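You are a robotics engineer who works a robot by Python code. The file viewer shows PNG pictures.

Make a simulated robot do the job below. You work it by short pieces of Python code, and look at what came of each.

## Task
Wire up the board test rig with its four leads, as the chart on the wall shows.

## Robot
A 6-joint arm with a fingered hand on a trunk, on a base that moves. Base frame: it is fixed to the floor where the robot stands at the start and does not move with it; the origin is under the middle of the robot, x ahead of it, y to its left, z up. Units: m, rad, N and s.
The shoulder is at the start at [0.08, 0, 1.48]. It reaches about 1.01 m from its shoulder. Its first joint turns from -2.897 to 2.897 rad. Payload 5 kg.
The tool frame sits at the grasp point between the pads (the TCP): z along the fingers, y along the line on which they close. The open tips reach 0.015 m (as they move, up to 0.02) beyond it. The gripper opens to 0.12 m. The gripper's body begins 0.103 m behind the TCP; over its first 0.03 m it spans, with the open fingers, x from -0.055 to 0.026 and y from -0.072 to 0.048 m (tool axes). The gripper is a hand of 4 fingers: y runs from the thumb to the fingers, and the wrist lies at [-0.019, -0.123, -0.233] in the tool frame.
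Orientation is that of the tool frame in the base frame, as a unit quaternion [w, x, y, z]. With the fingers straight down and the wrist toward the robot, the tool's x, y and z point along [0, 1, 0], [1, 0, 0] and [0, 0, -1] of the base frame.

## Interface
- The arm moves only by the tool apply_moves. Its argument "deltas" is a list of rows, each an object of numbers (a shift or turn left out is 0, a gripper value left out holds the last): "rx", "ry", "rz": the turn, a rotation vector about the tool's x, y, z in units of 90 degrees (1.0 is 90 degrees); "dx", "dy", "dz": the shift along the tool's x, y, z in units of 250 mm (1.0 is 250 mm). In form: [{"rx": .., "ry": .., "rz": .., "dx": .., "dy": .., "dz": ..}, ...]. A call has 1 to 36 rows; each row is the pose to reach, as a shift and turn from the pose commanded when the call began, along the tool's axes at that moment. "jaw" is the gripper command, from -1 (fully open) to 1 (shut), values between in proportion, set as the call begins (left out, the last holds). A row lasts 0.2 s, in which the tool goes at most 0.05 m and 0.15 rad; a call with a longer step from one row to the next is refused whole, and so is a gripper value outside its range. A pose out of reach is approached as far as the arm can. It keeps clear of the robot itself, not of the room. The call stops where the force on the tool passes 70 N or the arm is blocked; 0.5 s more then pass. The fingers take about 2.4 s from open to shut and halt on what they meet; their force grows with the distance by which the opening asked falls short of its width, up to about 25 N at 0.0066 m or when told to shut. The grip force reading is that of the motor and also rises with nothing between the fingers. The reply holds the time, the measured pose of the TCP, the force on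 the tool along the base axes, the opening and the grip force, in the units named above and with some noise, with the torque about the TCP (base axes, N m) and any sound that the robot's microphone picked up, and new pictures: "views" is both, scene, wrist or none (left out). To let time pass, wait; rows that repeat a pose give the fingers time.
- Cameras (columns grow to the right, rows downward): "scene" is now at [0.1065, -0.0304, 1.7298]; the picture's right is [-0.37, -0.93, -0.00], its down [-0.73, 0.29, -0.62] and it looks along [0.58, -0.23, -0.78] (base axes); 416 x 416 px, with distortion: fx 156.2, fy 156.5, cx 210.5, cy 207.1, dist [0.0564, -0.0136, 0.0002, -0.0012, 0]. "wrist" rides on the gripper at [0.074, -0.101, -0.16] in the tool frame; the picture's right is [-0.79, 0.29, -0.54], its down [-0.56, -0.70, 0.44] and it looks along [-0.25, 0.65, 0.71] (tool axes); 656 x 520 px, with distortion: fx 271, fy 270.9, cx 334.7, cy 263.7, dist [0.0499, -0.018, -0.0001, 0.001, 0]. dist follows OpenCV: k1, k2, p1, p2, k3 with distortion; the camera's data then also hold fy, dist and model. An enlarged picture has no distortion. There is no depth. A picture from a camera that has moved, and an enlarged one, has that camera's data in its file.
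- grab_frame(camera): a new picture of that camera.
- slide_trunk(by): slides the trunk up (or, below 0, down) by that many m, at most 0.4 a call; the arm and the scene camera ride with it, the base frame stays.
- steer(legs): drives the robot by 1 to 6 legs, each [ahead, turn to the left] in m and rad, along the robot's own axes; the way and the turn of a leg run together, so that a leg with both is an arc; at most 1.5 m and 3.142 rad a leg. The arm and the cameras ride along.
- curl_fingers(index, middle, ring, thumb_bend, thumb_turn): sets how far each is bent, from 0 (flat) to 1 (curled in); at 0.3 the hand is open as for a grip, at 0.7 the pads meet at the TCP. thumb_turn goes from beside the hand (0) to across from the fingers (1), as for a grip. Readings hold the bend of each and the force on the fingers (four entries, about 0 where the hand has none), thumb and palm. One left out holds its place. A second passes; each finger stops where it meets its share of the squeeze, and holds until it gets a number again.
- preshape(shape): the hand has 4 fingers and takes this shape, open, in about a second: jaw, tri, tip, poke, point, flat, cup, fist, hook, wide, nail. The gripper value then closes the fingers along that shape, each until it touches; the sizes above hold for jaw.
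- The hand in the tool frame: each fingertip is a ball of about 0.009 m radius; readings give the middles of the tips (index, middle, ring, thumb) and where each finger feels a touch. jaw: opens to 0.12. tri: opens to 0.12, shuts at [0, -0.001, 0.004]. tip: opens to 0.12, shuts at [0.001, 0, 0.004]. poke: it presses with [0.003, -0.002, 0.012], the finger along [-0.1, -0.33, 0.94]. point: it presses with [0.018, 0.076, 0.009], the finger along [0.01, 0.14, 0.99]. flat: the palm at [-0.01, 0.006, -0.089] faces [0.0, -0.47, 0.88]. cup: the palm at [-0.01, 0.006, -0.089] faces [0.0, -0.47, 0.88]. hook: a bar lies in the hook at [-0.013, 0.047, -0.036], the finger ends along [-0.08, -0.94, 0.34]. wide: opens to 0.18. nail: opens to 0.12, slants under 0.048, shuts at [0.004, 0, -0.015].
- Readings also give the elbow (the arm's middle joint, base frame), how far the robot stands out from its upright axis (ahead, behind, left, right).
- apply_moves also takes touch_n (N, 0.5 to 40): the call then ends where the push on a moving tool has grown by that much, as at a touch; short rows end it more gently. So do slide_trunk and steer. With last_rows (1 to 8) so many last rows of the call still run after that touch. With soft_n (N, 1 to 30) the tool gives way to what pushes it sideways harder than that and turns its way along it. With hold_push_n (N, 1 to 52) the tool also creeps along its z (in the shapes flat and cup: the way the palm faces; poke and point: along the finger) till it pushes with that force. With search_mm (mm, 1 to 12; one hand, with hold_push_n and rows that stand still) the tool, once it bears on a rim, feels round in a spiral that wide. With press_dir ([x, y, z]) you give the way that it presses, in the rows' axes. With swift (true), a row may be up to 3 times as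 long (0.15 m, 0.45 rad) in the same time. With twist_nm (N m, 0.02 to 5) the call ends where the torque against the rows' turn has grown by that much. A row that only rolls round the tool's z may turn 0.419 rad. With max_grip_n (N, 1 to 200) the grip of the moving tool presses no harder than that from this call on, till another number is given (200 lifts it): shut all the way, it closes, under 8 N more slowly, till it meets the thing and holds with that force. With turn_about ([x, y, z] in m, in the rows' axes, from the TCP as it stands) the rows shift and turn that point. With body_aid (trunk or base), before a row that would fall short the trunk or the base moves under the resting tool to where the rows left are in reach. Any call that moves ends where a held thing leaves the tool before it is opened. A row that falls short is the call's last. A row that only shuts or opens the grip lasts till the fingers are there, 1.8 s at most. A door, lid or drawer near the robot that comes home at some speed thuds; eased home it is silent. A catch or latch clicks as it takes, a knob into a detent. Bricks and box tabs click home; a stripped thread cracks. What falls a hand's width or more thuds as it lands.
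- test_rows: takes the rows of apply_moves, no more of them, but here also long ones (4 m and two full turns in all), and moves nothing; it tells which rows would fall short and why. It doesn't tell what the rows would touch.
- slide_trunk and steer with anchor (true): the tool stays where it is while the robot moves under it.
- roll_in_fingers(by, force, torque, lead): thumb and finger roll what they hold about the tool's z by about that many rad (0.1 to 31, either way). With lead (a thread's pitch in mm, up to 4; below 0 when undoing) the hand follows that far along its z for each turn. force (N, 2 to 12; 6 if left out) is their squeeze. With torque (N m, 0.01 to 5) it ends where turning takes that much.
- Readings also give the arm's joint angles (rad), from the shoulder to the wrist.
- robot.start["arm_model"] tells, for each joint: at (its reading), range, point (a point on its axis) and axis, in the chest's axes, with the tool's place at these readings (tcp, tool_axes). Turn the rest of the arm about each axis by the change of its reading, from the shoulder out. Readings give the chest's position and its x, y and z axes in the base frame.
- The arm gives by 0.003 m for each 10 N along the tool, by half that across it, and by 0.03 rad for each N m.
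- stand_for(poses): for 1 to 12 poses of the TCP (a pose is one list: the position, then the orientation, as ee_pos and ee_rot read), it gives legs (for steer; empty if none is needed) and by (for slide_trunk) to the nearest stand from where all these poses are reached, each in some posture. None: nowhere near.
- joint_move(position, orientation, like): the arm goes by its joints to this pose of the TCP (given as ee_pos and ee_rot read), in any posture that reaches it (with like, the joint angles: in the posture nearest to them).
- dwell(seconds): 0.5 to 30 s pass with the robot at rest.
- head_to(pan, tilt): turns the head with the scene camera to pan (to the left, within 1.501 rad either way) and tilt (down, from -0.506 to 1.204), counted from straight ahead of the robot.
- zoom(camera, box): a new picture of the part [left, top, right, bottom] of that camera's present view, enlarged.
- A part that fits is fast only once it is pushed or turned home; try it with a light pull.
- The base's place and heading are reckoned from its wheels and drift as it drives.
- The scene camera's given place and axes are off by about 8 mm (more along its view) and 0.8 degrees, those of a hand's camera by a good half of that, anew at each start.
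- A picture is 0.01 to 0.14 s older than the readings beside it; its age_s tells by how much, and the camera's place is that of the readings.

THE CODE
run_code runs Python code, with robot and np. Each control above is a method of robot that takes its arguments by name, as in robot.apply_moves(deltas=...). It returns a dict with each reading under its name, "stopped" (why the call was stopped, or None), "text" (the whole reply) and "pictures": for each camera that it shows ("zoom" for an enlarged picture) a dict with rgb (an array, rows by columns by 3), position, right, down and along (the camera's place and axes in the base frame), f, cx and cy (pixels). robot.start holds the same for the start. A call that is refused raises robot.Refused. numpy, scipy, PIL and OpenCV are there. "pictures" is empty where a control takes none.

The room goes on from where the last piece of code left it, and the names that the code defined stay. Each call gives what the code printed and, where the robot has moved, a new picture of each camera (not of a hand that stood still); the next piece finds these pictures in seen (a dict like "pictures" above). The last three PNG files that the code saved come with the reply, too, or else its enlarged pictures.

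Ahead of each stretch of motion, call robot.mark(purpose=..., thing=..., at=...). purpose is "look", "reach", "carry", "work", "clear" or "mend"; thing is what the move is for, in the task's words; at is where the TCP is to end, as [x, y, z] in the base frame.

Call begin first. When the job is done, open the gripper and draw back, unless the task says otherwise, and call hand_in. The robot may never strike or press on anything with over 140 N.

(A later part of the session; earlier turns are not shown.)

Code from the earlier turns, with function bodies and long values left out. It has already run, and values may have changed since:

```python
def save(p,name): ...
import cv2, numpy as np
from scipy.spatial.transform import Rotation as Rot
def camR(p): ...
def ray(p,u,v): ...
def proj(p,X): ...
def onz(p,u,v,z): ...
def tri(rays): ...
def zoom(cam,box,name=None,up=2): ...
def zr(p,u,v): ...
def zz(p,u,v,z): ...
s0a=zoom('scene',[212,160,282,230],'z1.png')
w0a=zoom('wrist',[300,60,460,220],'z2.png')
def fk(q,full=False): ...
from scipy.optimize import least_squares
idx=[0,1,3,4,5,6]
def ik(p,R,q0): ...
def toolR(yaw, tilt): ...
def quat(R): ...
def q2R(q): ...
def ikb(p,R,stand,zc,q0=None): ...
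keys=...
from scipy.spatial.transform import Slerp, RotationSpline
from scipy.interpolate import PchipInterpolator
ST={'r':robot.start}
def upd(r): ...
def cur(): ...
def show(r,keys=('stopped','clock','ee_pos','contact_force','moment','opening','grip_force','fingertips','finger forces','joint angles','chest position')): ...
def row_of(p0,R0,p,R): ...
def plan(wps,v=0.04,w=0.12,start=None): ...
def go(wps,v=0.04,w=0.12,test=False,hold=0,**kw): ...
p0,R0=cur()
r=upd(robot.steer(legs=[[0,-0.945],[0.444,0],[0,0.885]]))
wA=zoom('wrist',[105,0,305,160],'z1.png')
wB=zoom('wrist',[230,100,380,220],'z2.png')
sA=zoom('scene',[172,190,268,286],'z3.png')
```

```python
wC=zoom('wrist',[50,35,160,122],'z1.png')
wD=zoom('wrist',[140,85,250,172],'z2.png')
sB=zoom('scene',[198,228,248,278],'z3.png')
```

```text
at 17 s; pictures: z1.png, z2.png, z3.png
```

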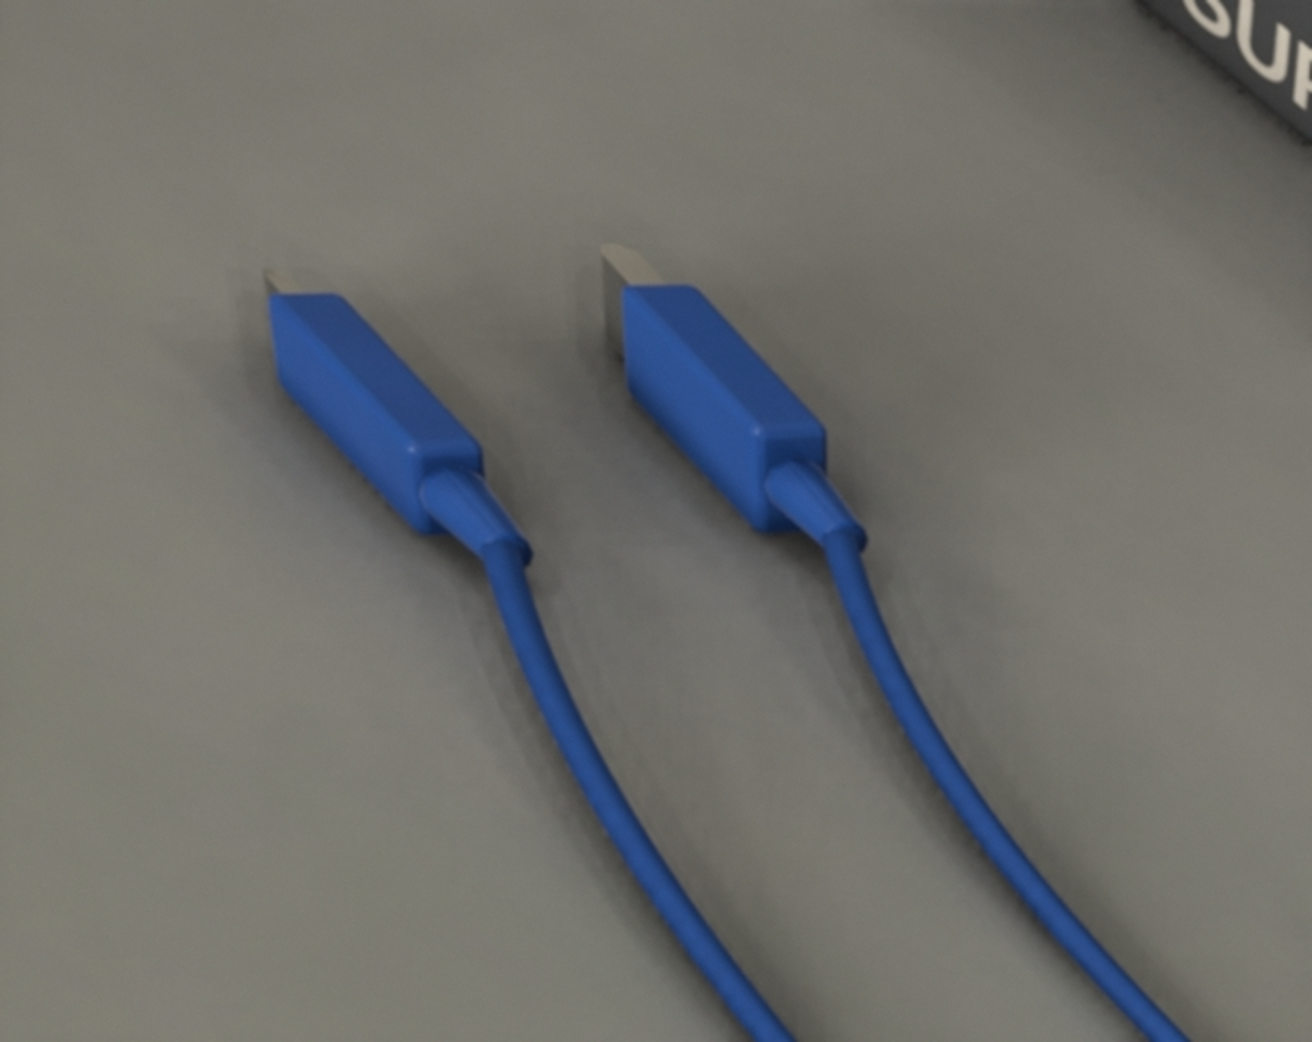

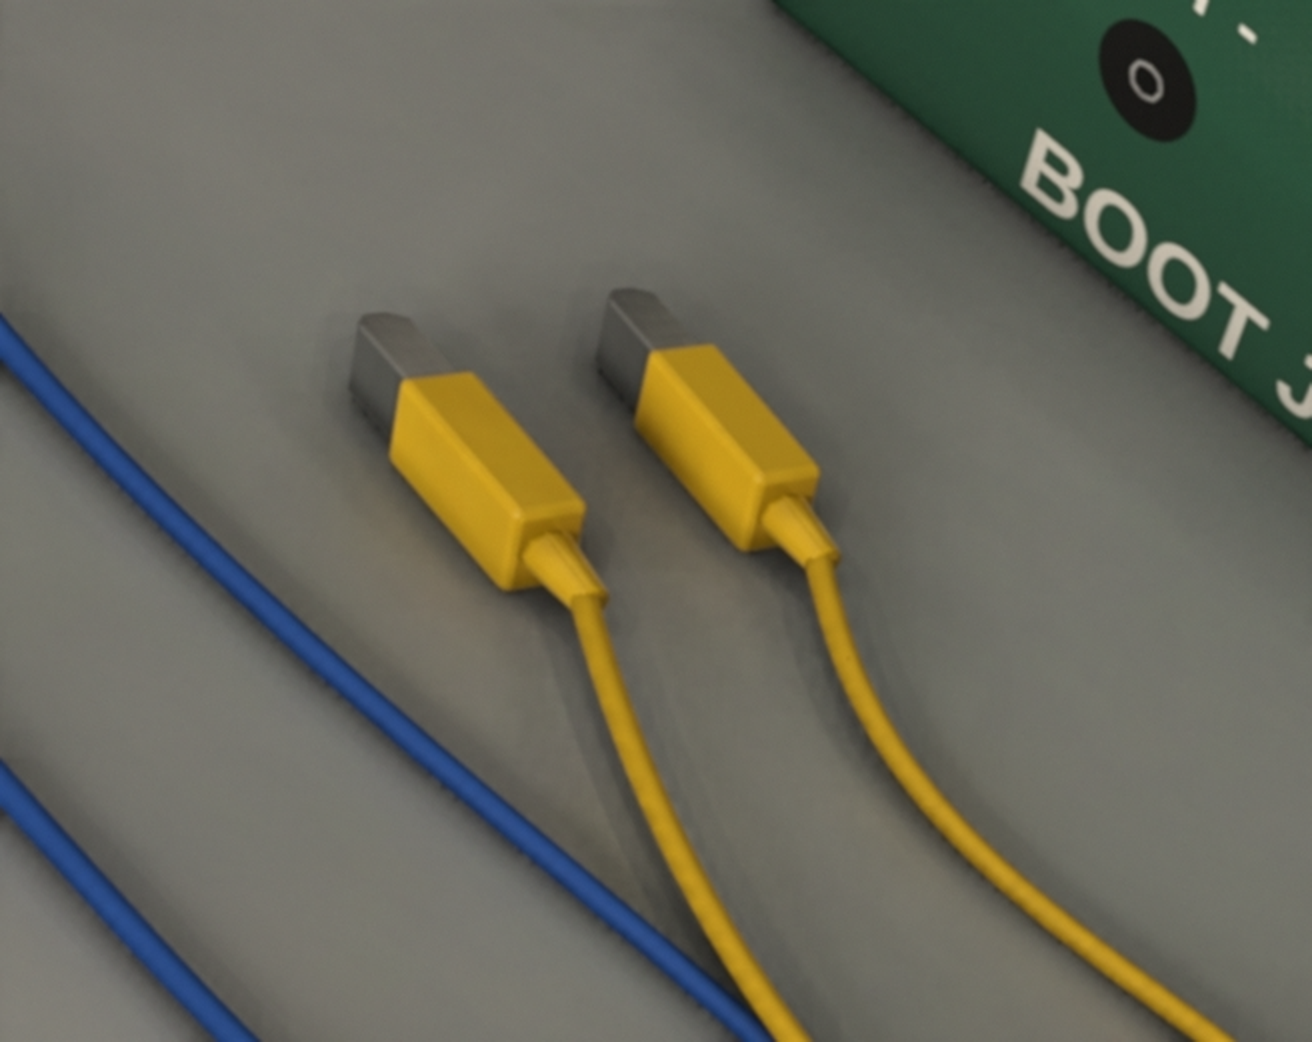

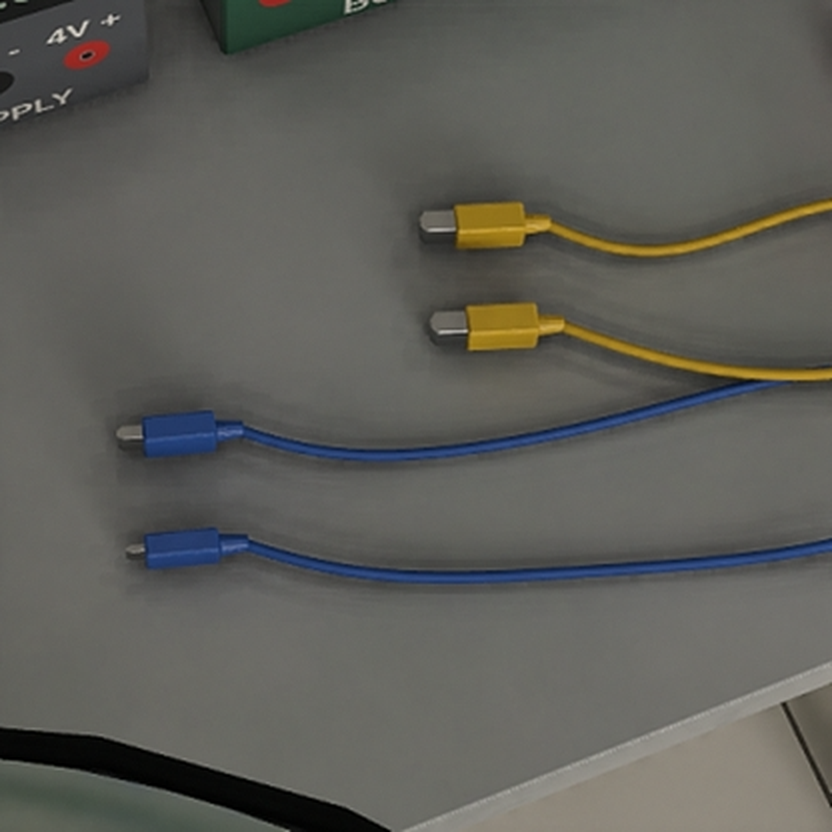

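```python
pairs={'12+':((161,393),wA,(228,53)),'4-':((220,374),wA,(374,178)),'4+':((271,358),wA,(496,280)),'B+':((372,326),wA,(736,484)),'B-':((425,309),wA,(857,587)),
'DATA':((483,290),wA,(984,695)),'UART':((533,275),wA,(1097,791)),'FU':((637,241),wB,(672,453)),'PC':((692,223),wB,(822,581)),'PH':((747,206),wB,(968,705)),
'jigBL':((343,358),wA,(646,536)),'jigBR':((556,291),wA,(1119,930)),'flBL':((602,275),wB,(527,484)),'flBR':((764,222),wB,(968,851)),'supBR':((302,372),wA,(556,462)),
'r1':((672,363),wB,(426,683)),'r2':((725,353),wB,(553,807))}
P1={}
for k,(a,w,b) in pairs.items():
    X,e=tri([zr(sA,*a),zr(w,*b)]);P1[k]=X;print(k,X,e)
def boxdims(w,TFL,TFR,TRL,TRR,BRL,zt):
    B=zz(w,*BRL,zt)
    o,d=zr(w,*TRL); t=np.dot(B[:2]-o[:2],d[:2])/np.dot(d[:2],d[:2]); T=o+t*d
    h=T[2]-zt
    c=[zz(w,*x,T[2]) for x in (TFL,TFR,TRL,TRR)]
    print('h',round(h,4),'wid',np.linalg.norm(c[0]-c[1]).round(4),np.linalg.norm(c[2]-c[3]).round(4),'len',np.linalg.norm(c[0]-c[2]).round(4),'centre',np.mean(c,0),'yaw',np.degrees(np.arctan2(*(c[0]+c[1]-c[2]-c[3])[1::-1])).round(1))
zt=0.828
boxdims(wC,(624,288),(696,286),(760,432),(828,430),(757,533),zt)
boxdims(wC,(270,294),(343,293),(415,452),(484,448),(420,534),zt)
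boxdims(wD,(403,380),(472,372),(516,514),(586,504),(505,591),zt)
boxdims(wD,(652,351),(713,345),(758,480),(820,470),(742,551),zt)
def onplane(ray_,p,n):
    o,d=ray_; return o+d*np.dot(p-o,n)/np.dot(d,n)
n=np.array([np.cos(-.05),np.sin(-.05),0])
for k,cs in {'UART':[(366,167),(412,204),(395,243),(346,203)],'DATA':[(217,54),(256,85),(248,104),(208,73)],'FU':[(659,418),(705,456),(684,487),(638,449)],'PH':[(952,677),(998,712),(985,732),(938,696)]}.items():
    c=[onplane(zr(wB,*x),P1[k],n) for x in cs];print(k,np.linalg.norm(c[0]-c[1]).round(4),np.linalg.norm(c[1]-c[2]).round(4))
```

```text
12+ [ 0.8399 -0.4651  0.8672] [0.0055, 0.0055]
4- [ 0.8377 -0.5086  0.8666] [0.0058, 0.0058]
4+ [ 0.8349 -0.5466  0.8671] [0.0059, 0.0059]
B+ [ 0.8309 -0.6245  0.866 ] [0.0059, 0.0059]
B- [ 0.8287 -0.6664  0.8656] [0.0062, 0.0062]
DATA [ 0.8258 -0.7126  0.8659] [0.0069, 0.0069]
UART [ 0.8239 -0.7542  0.8647] [0.0063, 0.0063]
FU [ 0.8205 -0.8428  0.8629] [0.0068, 0.0068]
PC [ 0.8188 -0.8913  0.8616] [0.007, 0.007]
PH [ 0.8161 -0.9403  0.8609] [0.0071, 0.0071]
jigBL [ 0.8331 -0.6025  0.8308] [0.0062, 0.0062]
jigBR [ 0.8233 -0.7791  0.8281] [0.0061, 0.0061]
flBL [ 0.8201 -0.8173  0.8298] [0.0076, 0.0076]
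flBR [ 0.816  -0.9667  0.8243] [0.0074, 0.0074]
supBR [ 0.8357 -0.5706  0.8295] [0.0053, 0.0053]
r1 [ 0.7311 -0.826   0.8303] [0.0067, 0.0067]
r2 [ 0.7221 -0.8661  0.8306] [0.0074, 0.0074]
h 0.0149 wid 0.0092 0.0087 len 0.0245 centre [ 0.6911 -0.5215  0.8429] yaw 71.6
h 0.0114 wid 0.0081 0.008 len 0.0253 centre [ 0.6548 -0.506   0.8394] yaw 70.6
h 0.0138 wid 0.0106 0.011 len 0.0245 centre [ 0.6804 -0.6438  0.8418] yaw 68.5
h 0.0134 wid 0.0104 0.0111 len 0.0249 centre [ 0.7178 -0.6581  0.8414] yaw 67.9
UART 0.0131 0.0115
DATA 0.0107 0.0055
FU 0.0143 0.011
PH 0.0151 0.0073
at 17 s; pictures: none, as the robot has not moved
```

```python
for nm,a,b in [('r2',(497,853),(606,768)),('r1',(362,722),(482,645))]:
    A=zz(wB,*a,0.8335);B=zz(wB,*b,0.8335);print(nm,A,B,np.degrees(np.arctan2(*(B-A)[1::-1])),np.linalg.norm(B-A))
for nm,a,b in [('r2',(737,381),(714,325)),('r1',(683,392),(662,333))]:
    A=zz(sA,*a,0.8335);B=zz(sA,*b,0.8335);print(nm,A,B,np.degrees(np.arctan2(*(B-A)[1::-1])),np.linalg.norm(B-A))
def chest():
    r=ST['r'];c=r['chest position'];return (c[0],c[1],r['robot x, y, heading'][2]),c[2]
def chk(poses,dz=0,verbose=True):
    st,zc=chest();q=np.array(ST['r']['joint angles']);worst=0;qs=[]
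    Rb=Rot.from_euler('z',st[2]).as_matrix(); o=np.array([st[0],st[1],zc+dz])
    for p,R in poses:
        q,e=ik(Rb.T@(np.array(p)-o),Rb.T@R,q);worst=max(worst,e);qs.append(q[idx])
    qs=np.array(qs)
    if verbose: print('n',len(poses),'worst',round(worst,4),'min',qs.min(0).round(2),'max',qs.max(0).round(2),'end',qs[-1].round(2))
    return worst
wps=[([0.55,-0.90,0.97],toolR(45,18)),([0.705,-0.866,0.905],toolR(-6,25))]
chk(plan(wps));print(go(wps,test=True))
st=(np.array([0.722,-0.866,0.838]),toolR(-6,25))
for dz in (0,0.07):
    pl=plan([([0.66,-0.86,0.90],toolR(-6,30)),([0.60,-0.82,1.10],toolR(-6,50)),([0.64,-0.80,1.27],toolR(-6,70)),([0.70,-0.55,1.28],toolR(-6,80)),([0.75,-0.30,1.27],toolR(-6,80)),([0.75,-0.36,1.13],toolR(-6,55)),([0.77,-0.55,0.92],toolR(-3,25)),([0.79,-0.625,0.865],toolR(-3,25))],start=st)
    chk(plan(wps)+pl,dz)
```

```text
r2 [ 0.6865 -0.8559  0.8335] [ 0.7335 -0.8663  0.8335] -12.495481479743713 0.048105589879368874
r1 [ 0.696  -0.8159  0.8335] [ 0.7431 -0.8269  0.8335] -13.090061314497266 0.04836274810173955
r2 [ 0.7023 -0.8667  0.8335] [ 0.75   -0.878   0.8335] -13.330536424389683 0.04902973835587455
r1 [ 0.7105 -0.825   0.8335] [ 0.7598 -0.8378  0.8335] -14.560890796325497 0.050962580881799724
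n 16 worst 0.0 min [ 0.91  0.17  1.44 -0.17 -1.97 -1.3 ] max [ 1.68  0.59  1.63  0.72 -1.    0.91] end [ 0.91  0.18  1.57 -0.17 -1.    0.91]
every row is in reach
fingertips at the last pose, as now bent (base frame): [[0.698, -0.934, 0.902], [0.671, -0.859, 0.95], [0.648, -0.852, 0.95], [0.713, -0.797, 0.903]]
n 57 worst 0.0522 min [-0.87 -0.43  1.41 -1.49 -1.97 -1.3 ] max [ 1.68  0.59  2.57  0.72 -0.71  2.33] end [ 0.33 -0.04  1.71 -0.54 -1.12  1.5 ]
n 57 worst 0.0049 min [-0.87 -0.53  1.14 -1.46 -1.84 -1.43] max [ 1.68  0.54  2.57  0.69 -0.61  2.47] end [ 0.33 -0.02  1.48 -0.61 -0.95  1.63]
at 19 s; pictures: scene, wrist
```

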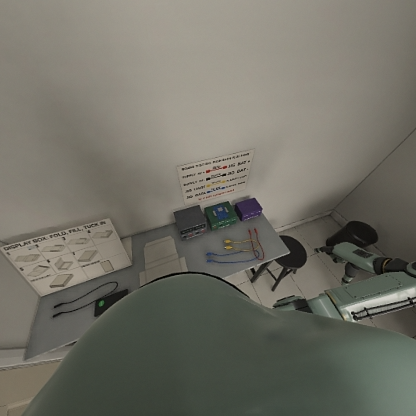

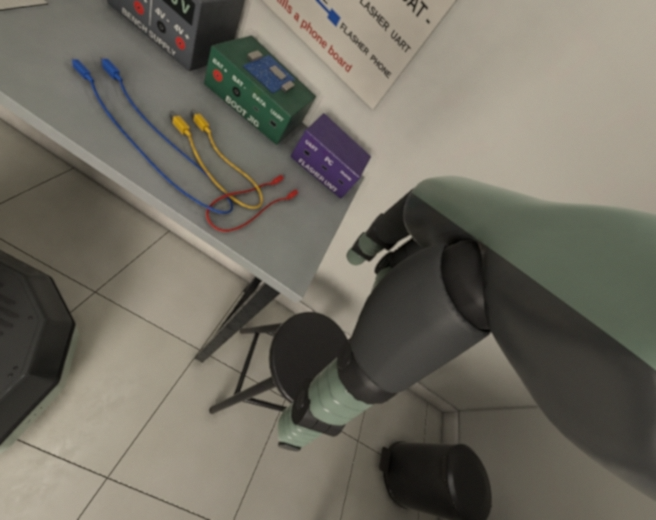

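```python
def jaw_for(o): return 1-2*o/0.12
robot.mark(purpose='reach',thing='red lead',at=[0.72,-0.865,0.84])
r=go([([0.57,-0.895,0.97],toolR(40,18))],jaw=jaw_for(0.028),views='wrist');show(r);print(r['bend'])
W=r['pictures']['wrist']
print({k:proj(W,v)[0].round(0) for k,v in P1.items()})
```

```text
stopped : None
clock : 21.3
ee_pos : [0.5707, -0.8944, 0.971]
contact_force : [-0.1, 0.2, -1.1]
moment : [-0.02, 0.01, 0.01]
opening : 0.0259
grip_force : 0.0
fingertips : [[0.0043, 0.0177, -0.0165], [-0.0115, -0.0048, -0.0586], [-0.0333, -0.0076, -0.0687], [0.0034, -0.0208, -0.0179]]
finger forces : [0.1, 0.0, 0.0, 0.0, 0.0, 0.0]
joint angles : [1.372, 0.33, 0.0, 1.587, 0.546, -1.461, -0.361]
chest position : [0.2615, -0.3607, 1.4802]
[0.73, 0.94, 0.96, 0.48, 1.0]
{'12+': array([571., 254.]), '4-': array([-35., 272.]), '4+': array([-151.,  266.]), 'B+': array([-94., 245.]), 'B-': array([-31., 236.]), 'DATA': array([ 35., 227.]), 'UART': array([ 88., 221.]), 'FU': array([179., 210.]), 'PC': array([219., 206.]), 'PH': array([254., 202.]), 'jigBL': array([-97., 273.]), 'jigBR': array([126., 238.]), 'flBL': array([162., 232.]), 'flBR': array([269., 216.]), 'supBR': array([-135.,  282.]), 'r1': array([190., 282.]), 'r2': array([227., 278.])}
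at 21 s; pictures: scene, wrist
```

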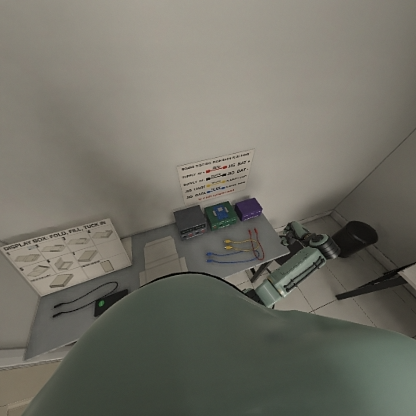

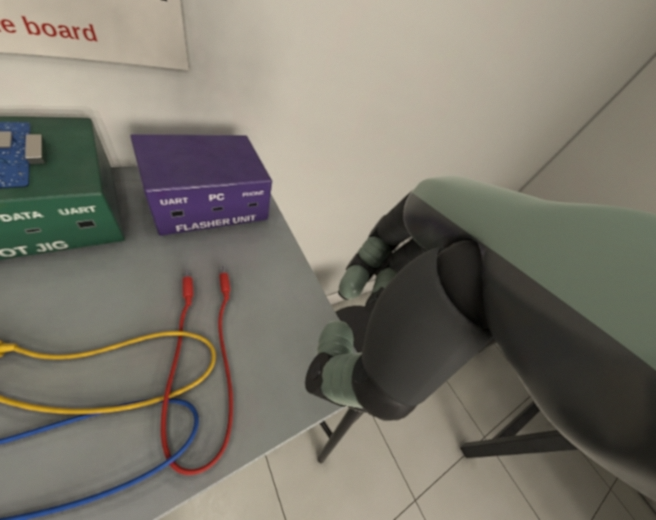

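```python
wE=zoom('wrist',[10,140,290,340],'z1.png')
wF=zoom('wrist',[260,230,460,430],'z2.png')
sC=zoom('scene',[270,210,320,260],'z3.png')
def tips(r=None):
    r=r or ST['r'];p=np.array(r['ee_pos']);R=q2R(r['ee_rot']);return p+np.array(r['fingertips'])@R.T
print(tips(), proj(wF,tips())*2+.5, proj(sC,tips())*2+.5)
```

```text
[[ 0.5813 -0.9087  0.988 ]
 [ 0.5455 -0.9095  1.0232]
 [ 0.5254 -0.9227  1.0261]
 [ 0.5556 -0.88    0.9892]] [[ 613.9596  316.3759]
 [ 903.0244  406.8781]
 [1117.3939  503.1744]
 [ 547.3304  562.6506]] [[239.5462 420.1616]
 [364.911  460.3943]
 [451.6385 496.1446]
 [221.7241 520.1446]]
at 21 s; pictures: z1.png, z2.png, z3.png
```

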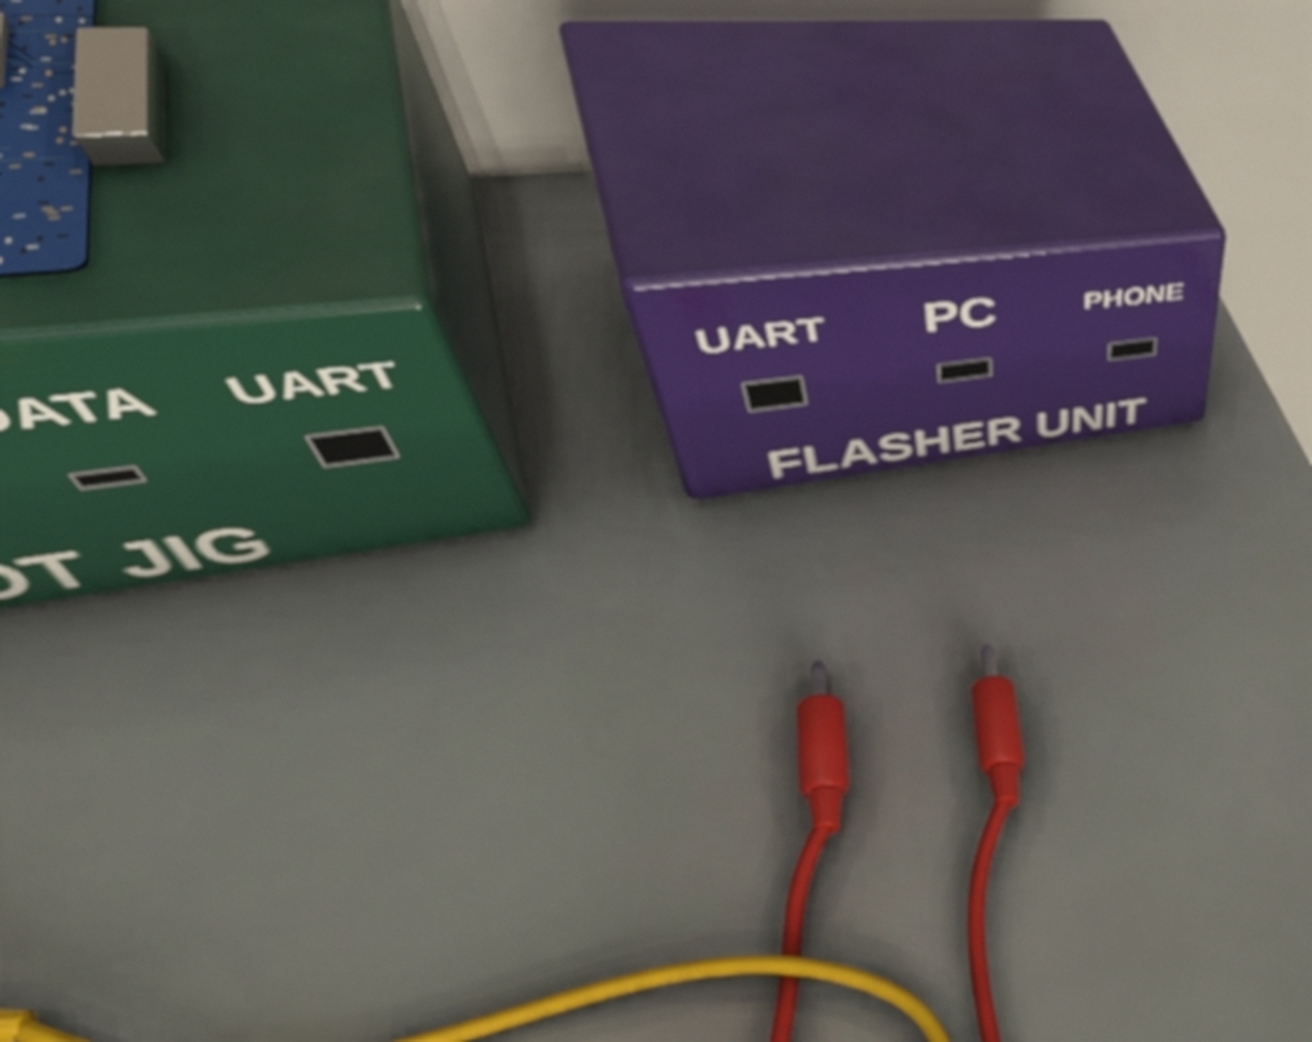

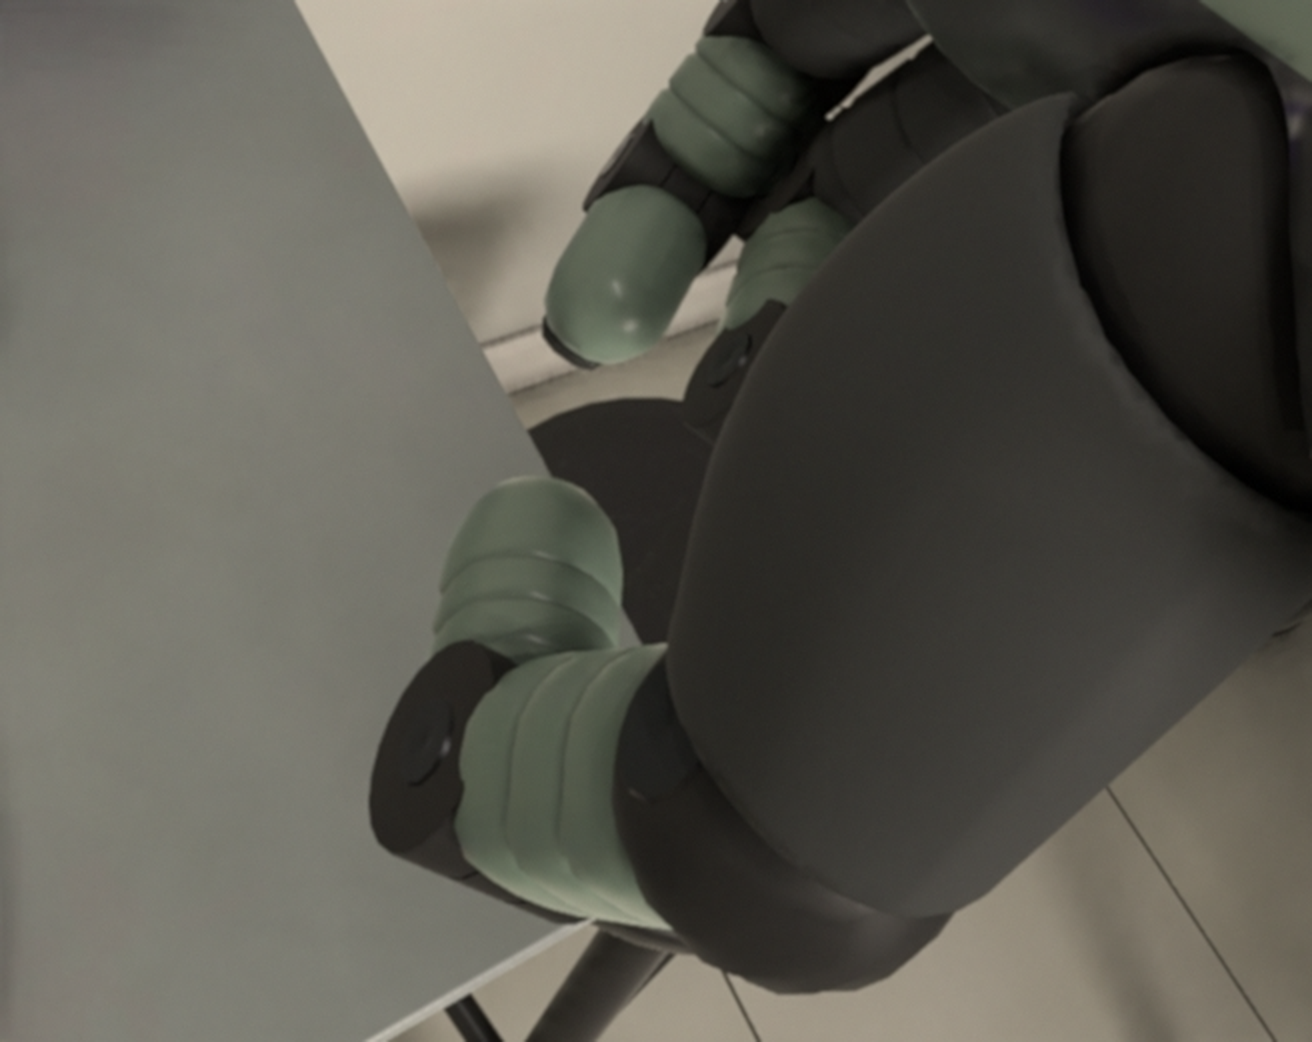

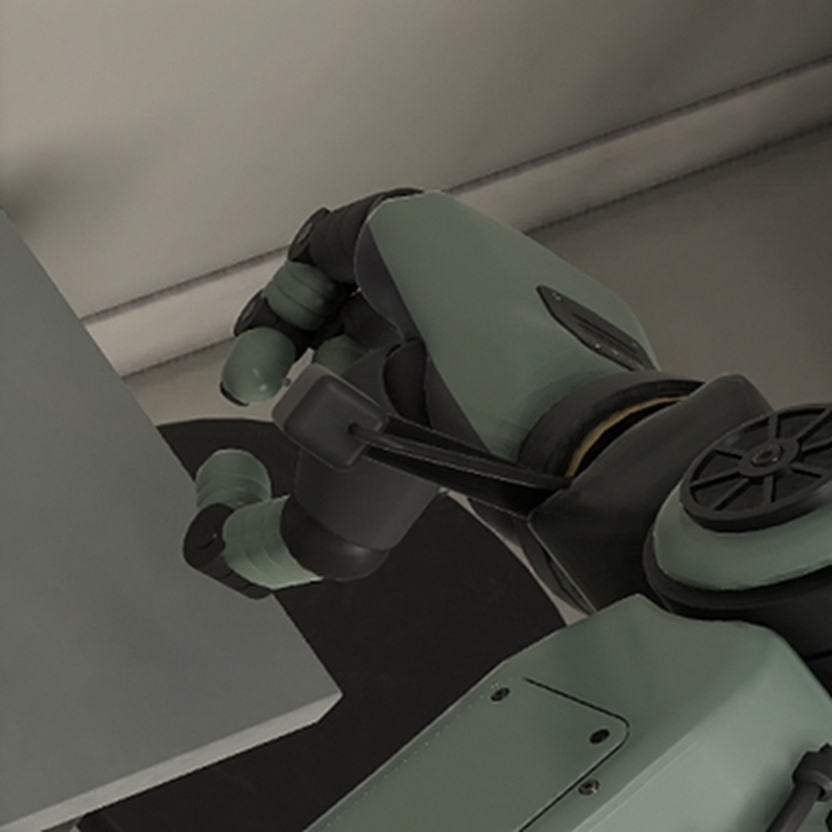

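```python
SOCK=['12+','4-','4+','B+','B-','DATA','UART','FU','PC','PH']
LM={k:P1[k].copy() for k in P1}
CAL={'wrist':np.zeros(6),'scene':np.zeros(6)}
FYAW=[-0.052]
def cal(p,cam,d=None):
    d=CAL[cam] if d is None else d
    R=camR(p);q=dict(p);q['position']=np.array(p['position'])+R@d[:3];R2=R@Rot.from_rotvec(d[3:]).as_matrix()
    q['right'],q['down'],q['along']=R2.T;return q
def pproj(p,X):
    c=(np.atleast_2d(X)-p['position'])@camR(p);return np.c_[p['f']*c[:,0]/c[:,2]+p['cx'],p['f']*c[:,1]/c[:,2]+p['cy']]
def refine(p,uv,k,rng=0.003):
    # centre of point symmetry on the face plane, near pixel uv (zoom px)
    n=np.array([np.cos(FYAW[0]),np.sin(FYAW[0]),0]);e1=np.array([n[1],-n[0],0]);e2=np.array([0,0,-1.])
    C=onplane(ray(p,*uv),LM[k],n);res=0.0001
    hw,hh=(100,100) if k in SOCK[:5] else (95,70)
    m=int(rng/res);a=np.arange(-hw-m,hw+m+1)*res;b=np.arange(-hh-m,hh+m+1)*res
    G=C+a[None,:,None]*e1+b[:,None,None]*e2;px=pproj(p,G.reshape(-1,3)).reshape(len(b),len(a),2).astype(np.float32)
    I=cv2.remap(p['rgb'].astype(np.float32),px[...,0],px[...,1],cv2.INTER_CUBIC)
    I=cv2.GaussianBlur(I,(0,0),2)
    def sc(i,j):
        P=I[m+i:m+i+2*hh+1,m+j:m+j+2*hw+1];P=P-P.mean((0,1));return (P*P[::-1,::-1]).sum()/((P*P).sum()+1e-9)
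    best=max(((sc(i,j),i,j) for i in range(-m,m+1,4) for j in range(-m,m+1,4)))
    best=max(((sc(i,j),i,j) for i in range(max(-m,best[1]-4),min(m,best[1]+4)+1) for j in range(max(-m,best[2]-4),min(m,best[2]+4)+1)))
    X=C+best[2]*res*e1+best[1]*res*e2
    return pproj(p,X)[0],best[0],np.hypot(best[1],best[2])*res
OBS=[]  # (view, cam, pic, name, uv, epoch, sigma_rad)
def slim(p): return {k:v for k,v in p.items() if k!='rgb'}
def addobs(view,cam,p,k,uv2,epoch=1,ref=True):
    up=p.get('up',1);uv=(np.array(uv2,float)+.5)/up-.5;sig=1.2/p['f']
    if ref and k in SOCK:
        u2,s,dd=refine(p,uv,k,0.002)
        if s>0.7: uv=u2;sig=0.5/p['f']
        else: print('weak',view,k,round(s,2))
    OBS.append((view,cam,slim(p),k,uv,epoch,sig))
old={'12+':((191,363),(389,233)),'4-':((254,348),(464,306)),'4+':((308,335),(528,368)),'B+':((418,308),(657,492)),'B-':((476,295),(723,556)),'DATA':((539,280),(794,626)),'UART':((596,267),(858,687))}
for k,(a,b) in old.items():
    addobs('s0','scene',s0a,k,a,0);addobs('w0','wrist',w0a,k,b,0)
for k,(a,w,b) in pairs.items():
    if k in SOCK: addobs('s1','scene',sA,k,a);addobs('w1','wrist',w,k,b)
for k,b in {'DATA':(107,477),'UART':(352,447),'FU':(774,394),'PC':(964,370),'PH':(1132,349)}.items(): addobs('w2','wrist',wE,k,b)
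def BA(verbose=True):
    names=sorted({o[3] for o in OBS});views=sorted({o[0] for o in OBS})
    ni={k:i for i,k in enumerate(names)};vi={k:i for i,k in enumerate(views)}
    def unpack(x): return x[:6],x[6:12],x[12:15],x[15:15+3*len(names)].reshape(-1,3),x[15+3*len(names):].reshape(-1,6)
    def f(x,split=False):
        dw,ds,b,L,J=unpack(x);r=[];Rb=Rot.from_euler('z',b[2]).as_matrix();cache={}
        for view,cam,p,k,uv,ep,sig in OBS:
            if id(p) not in cache: cache[id(p)]=cal(p,cam,(dw if cam=='wrist' else ds)+J[vi[view]])
            X=L[ni[k]]
            if ep==0: X=Rb@X+[b[0],b[1],0]
            r+=list((pproj(cache[id(p)],X)[0]-uv)/p['f']/sig)
        no=len(r)
        r+=list(dw/([0.004]*3+[0.007]*3))+list(ds/([0.007,0.007,0.012]+[0.012]*3))+list(b/[0.02,0.02,0.02])
        r+=list((J/([0.0003]*3+[0.0007]*3)).ravel())
        for g in (SOCK[:3],SOCK[3:7],SOCK[7:]):
            z=np.array([L[ni[k]][2] for k in g]);r+=list((z-z.mean())/0.0001)
        return (np.array(r),no) if split else np.array(r)
    x0=np.r_[CAL['wrist'],CAL['scene'],np.zeros(3),np.ravel([LM[k] for k in names]),np.zeros(6*len(views))]
    s=least_squares(f,x0,loss='soft_l1',f_scale=2,x_scale=0.001)
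    dw,ds,b,L,J=unpack(s.x);CAL['wrist']=dw;CAL['scene']=ds
    sd=np.sqrt(np.diag(np.linalg.inv(s.jac.T@s.jac)))
    for k in names: LM[k]=L[ni[k]].copy()
    if verbose:
        r,no=f(s.x,True);print('rms',np.sqrt(np.mean(r[:no]**2)).round(2),'wrist',dw,'sd',sd[:6],'\nscene',ds,'base',b,'jit',np.abs(J).max(0))
        for k in names: print(k,LM[k],sd[15+3*ni[k]:18+3*ni[k]])
        bad=[(OBS[i//2][0],OBS[i//2][3],round(r[i],1)) for i in range(no) if abs(r[i])>4];print('bad',bad)
BA()
```

```text
rms 0.11 wrist [ 0.0032  0.0009  0.001  -0.0027 -0.0009 -0.0002] sd [0.0027 0.0024 0.0036 0.003  0.0029 0.0046] 
scene [ 0.0017  0.0023 -0.0049 -0.006  -0.0033  0.0128] base [ 0.0002  0.0048 -0.004 ] jit [0.0001 0.0001 0.     0.0003 0.0002 0.0002]
12+ [ 0.8417 -0.4623  0.8608] [0.005  0.0042 0.0046]
4+ [ 0.8358 -0.5444  0.8608] [0.0046 0.0037 0.0046]
4- [ 0.8385 -0.5063  0.8608] [0.0048 0.0039 0.0046]
B+ [ 0.8303 -0.6234  0.8606] [0.0043 0.0032 0.0046]
B- [ 0.8271 -0.6654  0.8606] [0.0041 0.003  0.0046]
DATA [ 0.8238 -0.7115  0.8606] [0.0039 0.0028 0.0046]
FU [ 0.8146 -0.8416  0.8604] [0.0035 0.0021 0.0045]
PC [ 0.8111 -0.8896  0.8604] [0.0034 0.0019 0.0045]
PH [ 0.8075 -0.9377  0.8604] [0.0033 0.0018 0.0045]
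UART [ 0.8207 -0.7535  0.8606] [0.0037 0.0026 0.0046]
bad []
at 21 s; pictures: none, as the robot has not moved
```

```python
FYAW[0]=-0.073
def cr(p,cam,u,v): return zr(cal(p,cam),u,v)
def cz(p,cam,u,v,z): return zz(cal(p,cam),u,v,z)
for nm,a,b,c in [('r2',(998,724),(553,807),(725,353)),('r1',(823,744),(426,683),(672,363))]:
    print(nm,tri([cr(wE,'wrist',*a),cr(wB,'wrist',*b),cr(sA,'scene',*c)]))
print('flBL',tri([cr(wE,'wrist',692,498),cr(wB,'wrist',527,484),cr(sA,'scene',602,275)]))
print('jigBR',tri([cr(wE,'wrist',530,524),cr(wB,'wrist',409,386),cr(sA,'scene',556,291)]))
A=cz(wE,'wrist',1007,803,0.831);B=cz(wE,'wrist',987,649,0.831);print(A,B,np.degrees(np.arctan2(*(B-A)[1::-1])))
def mid(r=None):
    r=r or ST['r'];f=np.array(r['fingertips']);return (f[0]+f[3])/2
def tcp_for(G,R,g=None): return np.array(G)-R@(mid() if g is None else np.array(g))
def safe_go(wps,**kw):
    e=chk(plan(wps,kw.get('v',0.04),kw.get('w',0.12)),verbose=False)
    if e>0.002:
        t=go(wps,test=True);print(t)
        if 'every row is in reach' not in t: raise RuntimeError('not reachable')
    return go(wps,**kw)
C=tri([cr(wE,'wrist',998,724),cr(wB,'wrist',553,807),cr(sA,'scene',725,353)])[0]
Rg=toolR(-13.5,22)
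r=safe_go([(tcp_for(C+[-0.012,0.002,0.045],Rg),Rg)],views='wrist');show(r)
def shot(view,names=None,cam='wrist',full=None):
    full=full or ST['r']['pictures'].get(cam) or robot.grab_frame(camera=cam)['pictures'][cam]
    H,Wd=full['rgb'].shape[:2];n=np.array([np.cos(FYAW[0]),np.sin(FYAW[0]),0]);out={}
    for k in names or SOCK:
        cf=cal(full,cam);d=LM[k]-cf['position']
        if d@cf['along']<0.5*np.linalg.norm(d) or d@n<0.2*np.linalg.norm(d): continue
        u,v=proj(cf,LM[k])[0]
        if not(22<u<Wd-22 and 22<v<H-22): continue
        hw,hh=(55,43.6) if cam=='wrist' else (35,35)
        u=np.clip(u,hw,Wd-hw);v=np.clip(v,hh,H-hh)
        p=zoom(cam,[u-hw,v-hh,u+hw,v+hh]);uv0=pproj(cal(p,cam),LM[k])[0]
        uv,s,dd=refine(p,uv0,k,0.006)
        out[k]=(round(s,2),round(dd,4))
        if s>0.85 and dd<0.0058: OBS.append((view,cam,slim(p),k,uv,1,0.7/p['f']))
    print(view,out)
def look(X,half=55,name='z1.png',cam='wrist',marks=None):
    full=robot.grab_frame(camera=cam)['pictures'][cam];H,Wd=full['rgb'].shape[:2]
    u,v=proj(cal(full,cam),X)[0];hh=half*H/Wd
    u=np.clip(u,half,Wd-half);v=np.clip(v,hh,H-hh)
    p=zoom(cam,[u-half,v-hh,u+half,v+hh],name)
    if marks is not None:
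        im=cv2.imread(name)
        for q in pproj(cal(p,cam),np.array(marks))*2+.5: cv2.drawMarker(im,(int(round(q[0])),int(round(q[1]))),(255,255,0),cv2.MARKER_CROSS,14,1)
        cv2.imwrite(name,im)
    return p
shot('w3');BA()
wG=look((C+tips()[[0,3]].mean(0))/2,80,'z1.png',marks=[C,*tips()[[0,3]]])
```

```text
r2 (array([ 0.7163, -0.8646,  0.8273]), [0.001, 0.0004, 0.0006])
r1 (array([ 0.7265, -0.8246,  0.8262]), [0.0007, 0.0009, 0.0003])
flBL (array([ 0.8157, -0.8163,  0.8261]), [0.0003, 0.0008, 0.0008])
jigBR (array([ 0.8202, -0.7785,  0.8236]), [0.0004, 0.0005, 0.0009])
[ 0.6898 -0.8577  0.831 ] [ 0.7367 -0.869   0.831 ] -13.587094578931241
stopped : None
clock : 23.7
ee_pos : [0.7047, -0.8661, 0.8536]
contact_force : [0.5, -0.1, 0.3]
moment : [0.02, -0.01, -0.02]
opening : 0.0274
grip_force : 0.1
fingertips : [[0.0042, 0.0224, -0.0138], [-0.0108, -0.004, -0.0564], [-0.0333, -0.0083, -0.066], [0.003, -0.0242, -0.0174]]
finger forces : [0.1, 0.1, 0.0, 0.0, 0.0, 0.0]
joint angles : [0.852, 0.201, 0.0, 1.403, -0.377, -0.951, 1.169]
chest position : [0.2616, -0.3607, 1.4802]
w3 {'FU': (np.float32(0.96), np.float64(0.006)), 'PC': (np.float32(0.98), np.float64(0.0064)), 'PH': (np.float32(0.96), np.float64(0.007))}
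rms 0.11 wrist [ 0.0032  0.0009  0.001  -0.0027 -0.0009 -0.0002] sd [0.0027 0.0024 0.0036 0.003  0.0029 0.0046] 
scene [ 0.0017  0.0023 -0.0049 -0.006  -0.0033  0.0128] base [ 0.0002  0.0048 -0.004 ] jit [0.0001 0.0001 0.     0.0003 0.0002 0.0002]
12+ [ 0.8417 -0.4623  0.8608] [0.005  0.0042 0.0046]
4+ [ 0.8358 -0.5444  0.8608] [0.0046 0.0037 0.0046]
4- [ 0.8385 -0.5063  0.8608] [0.0048 0.0039 0.0046]
B+ [ 0.8303 -0.6234  0.8606] [0.0043 0.0032 0.0046]
B- [ 0.8271 -0.6654  0.8606] [0.0041 0.003  0.0046]
DATA [ 0.8238 -0.7115  0.8606] [0.0039 0.0028 0.0046]
FU [ 0.8146 -0.8416  0.8604] [0.0035 0.0021 0.0045]
PC [ 0.8111 -0.8896  0.8604] [0.0034 0.0019 0.0045]
PH [ 0.8075 -0.9377  0.8604] [0.0033 0.0018 0.0045]
UART [ 0.8207 -0.7535  0.8606] [0.0037 0.0026 0.0046]
bad []
at 24 s; pictures: scene, wrist, z1.png
```

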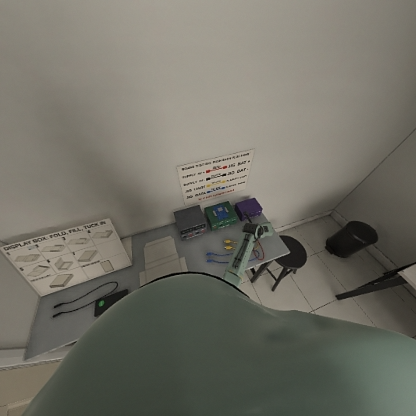

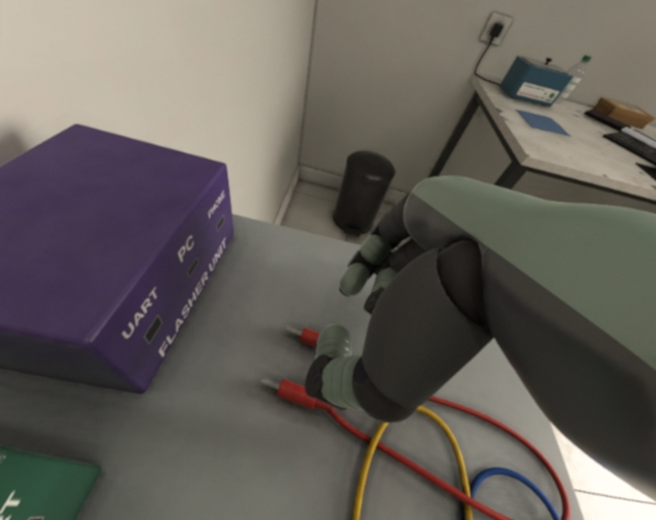

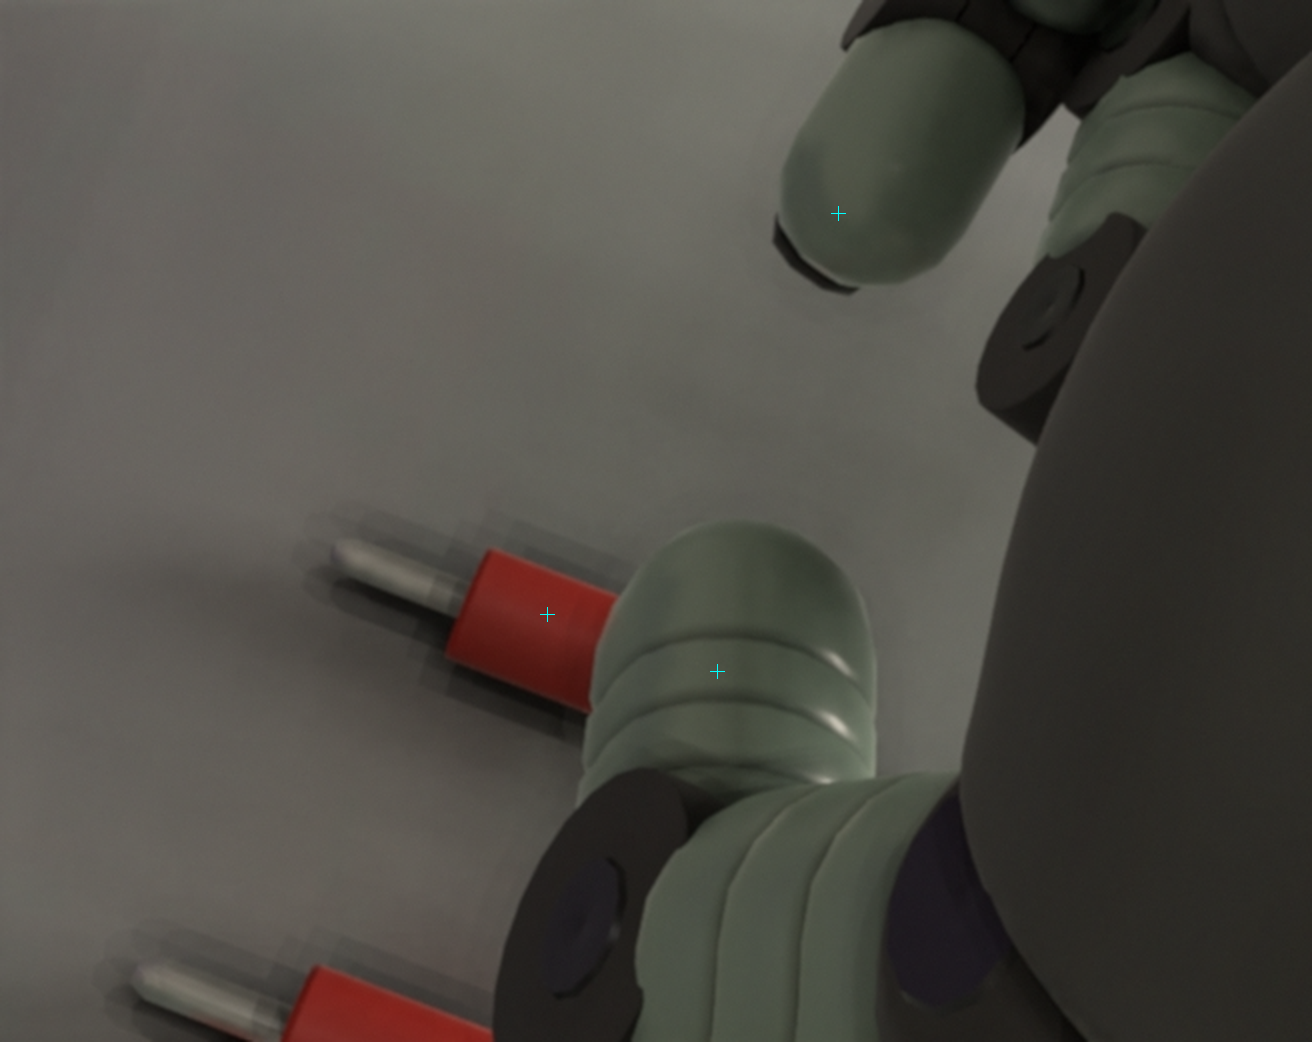

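```python
def shot(view,names=None,cam='wrist',full=None,rng=0.006):
    full=full or robot.grab_frame(camera=cam)['pictures'][cam]
    H,Wd=full['rgb'].shape[:2];n=np.array([np.cos(FYAW[0]),np.sin(FYAW[0]),0]);out={}
    for k in names or SOCK:
        cf=cal(full,cam);d=LM[k]-cf['position']
        if d@cf['along']<0.5*np.linalg.norm(d) or d@n<0.2*np.linalg.norm(d): continue
        u,v=proj(cf,LM[k])[0]
        if not(22<u<Wd-22 and 22<v<H-22): continue
        hw,hh=(55,43.6) if cam=='wrist' else (35,35)
        u=np.clip(u,hw,Wd-hw);v=np.clip(v,hh,H-hh)
        p=zoom(cam,[u-hw,v-hh,u+hw,v+hh]);uv0=pproj(cal(p,cam),LM[k])[0]
        uv,s,dd=refine(p,uv0,k,rng)
        out[k]=(round(float(s),2),round(float(dd),4),(uv-uv0).round(1).tolist())
        if s>0.85 and np.abs(uv-uv0).max()<60: OBS.append((view,cam,slim(p),k,uv,1,0.7/p['f']))
    print(view,out)
shot('w3',rng=0.011)
# extra landmarks: box corners and plug ends seen in several views
wH=zoom('wrist',[90,140,350,420],'z1.png')
BA()
```

```text
w3 {'FU': (0.96, 0.006, [21.2, 23.5]), 'PC': (0.98, 0.0064, [18.7, 17.9]), 'PH': (0.96, 0.007, [16.1, 15.4])}
rms 0.16 wrist [ 0.0003  0.0022 -0.0007 -0.0005 -0.0005 -0.0026] sd [0.0014 0.0023 0.0027 0.0028 0.0026 0.004 ] 
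scene [-0.0007  0.0034 -0.0096 -0.0067 -0.0052  0.0099] base [ 0.0023  0.004  -0.004 ] jit [0.0001 0.0003 0.0001 0.001  0.0003 0.0004]
12+ [ 0.841  -0.4572  0.8593] [0.0031 0.0026 0.0032]
4+ [ 0.8354 -0.5396  0.8593] [0.0027 0.0023 0.0032]
4- [ 0.8379 -0.5014  0.8593] [0.0029 0.0025 0.0032]
B+ [ 0.83   -0.619   0.8594] [0.0023 0.0021 0.0031]
B- [ 0.8269 -0.6612  0.8594] [0.0022 0.0019 0.0031]
DATA [ 0.8238 -0.7076  0.8594] [0.0019 0.0018 0.0031]
FU [ 0.8149 -0.838   0.8593] [0.0014 0.0014 0.003 ]
PC [ 0.8115 -0.8864  0.8594] [0.0012 0.0012 0.003 ]
PH [ 0.8081 -0.9347  0.8594] [0.0012 0.0011 0.003 ]
UART [ 0.8209 -0.7497  0.8594] [0.0017 0.0016 0.0031]
bad []
at 24 s; pictures: z1.png
```

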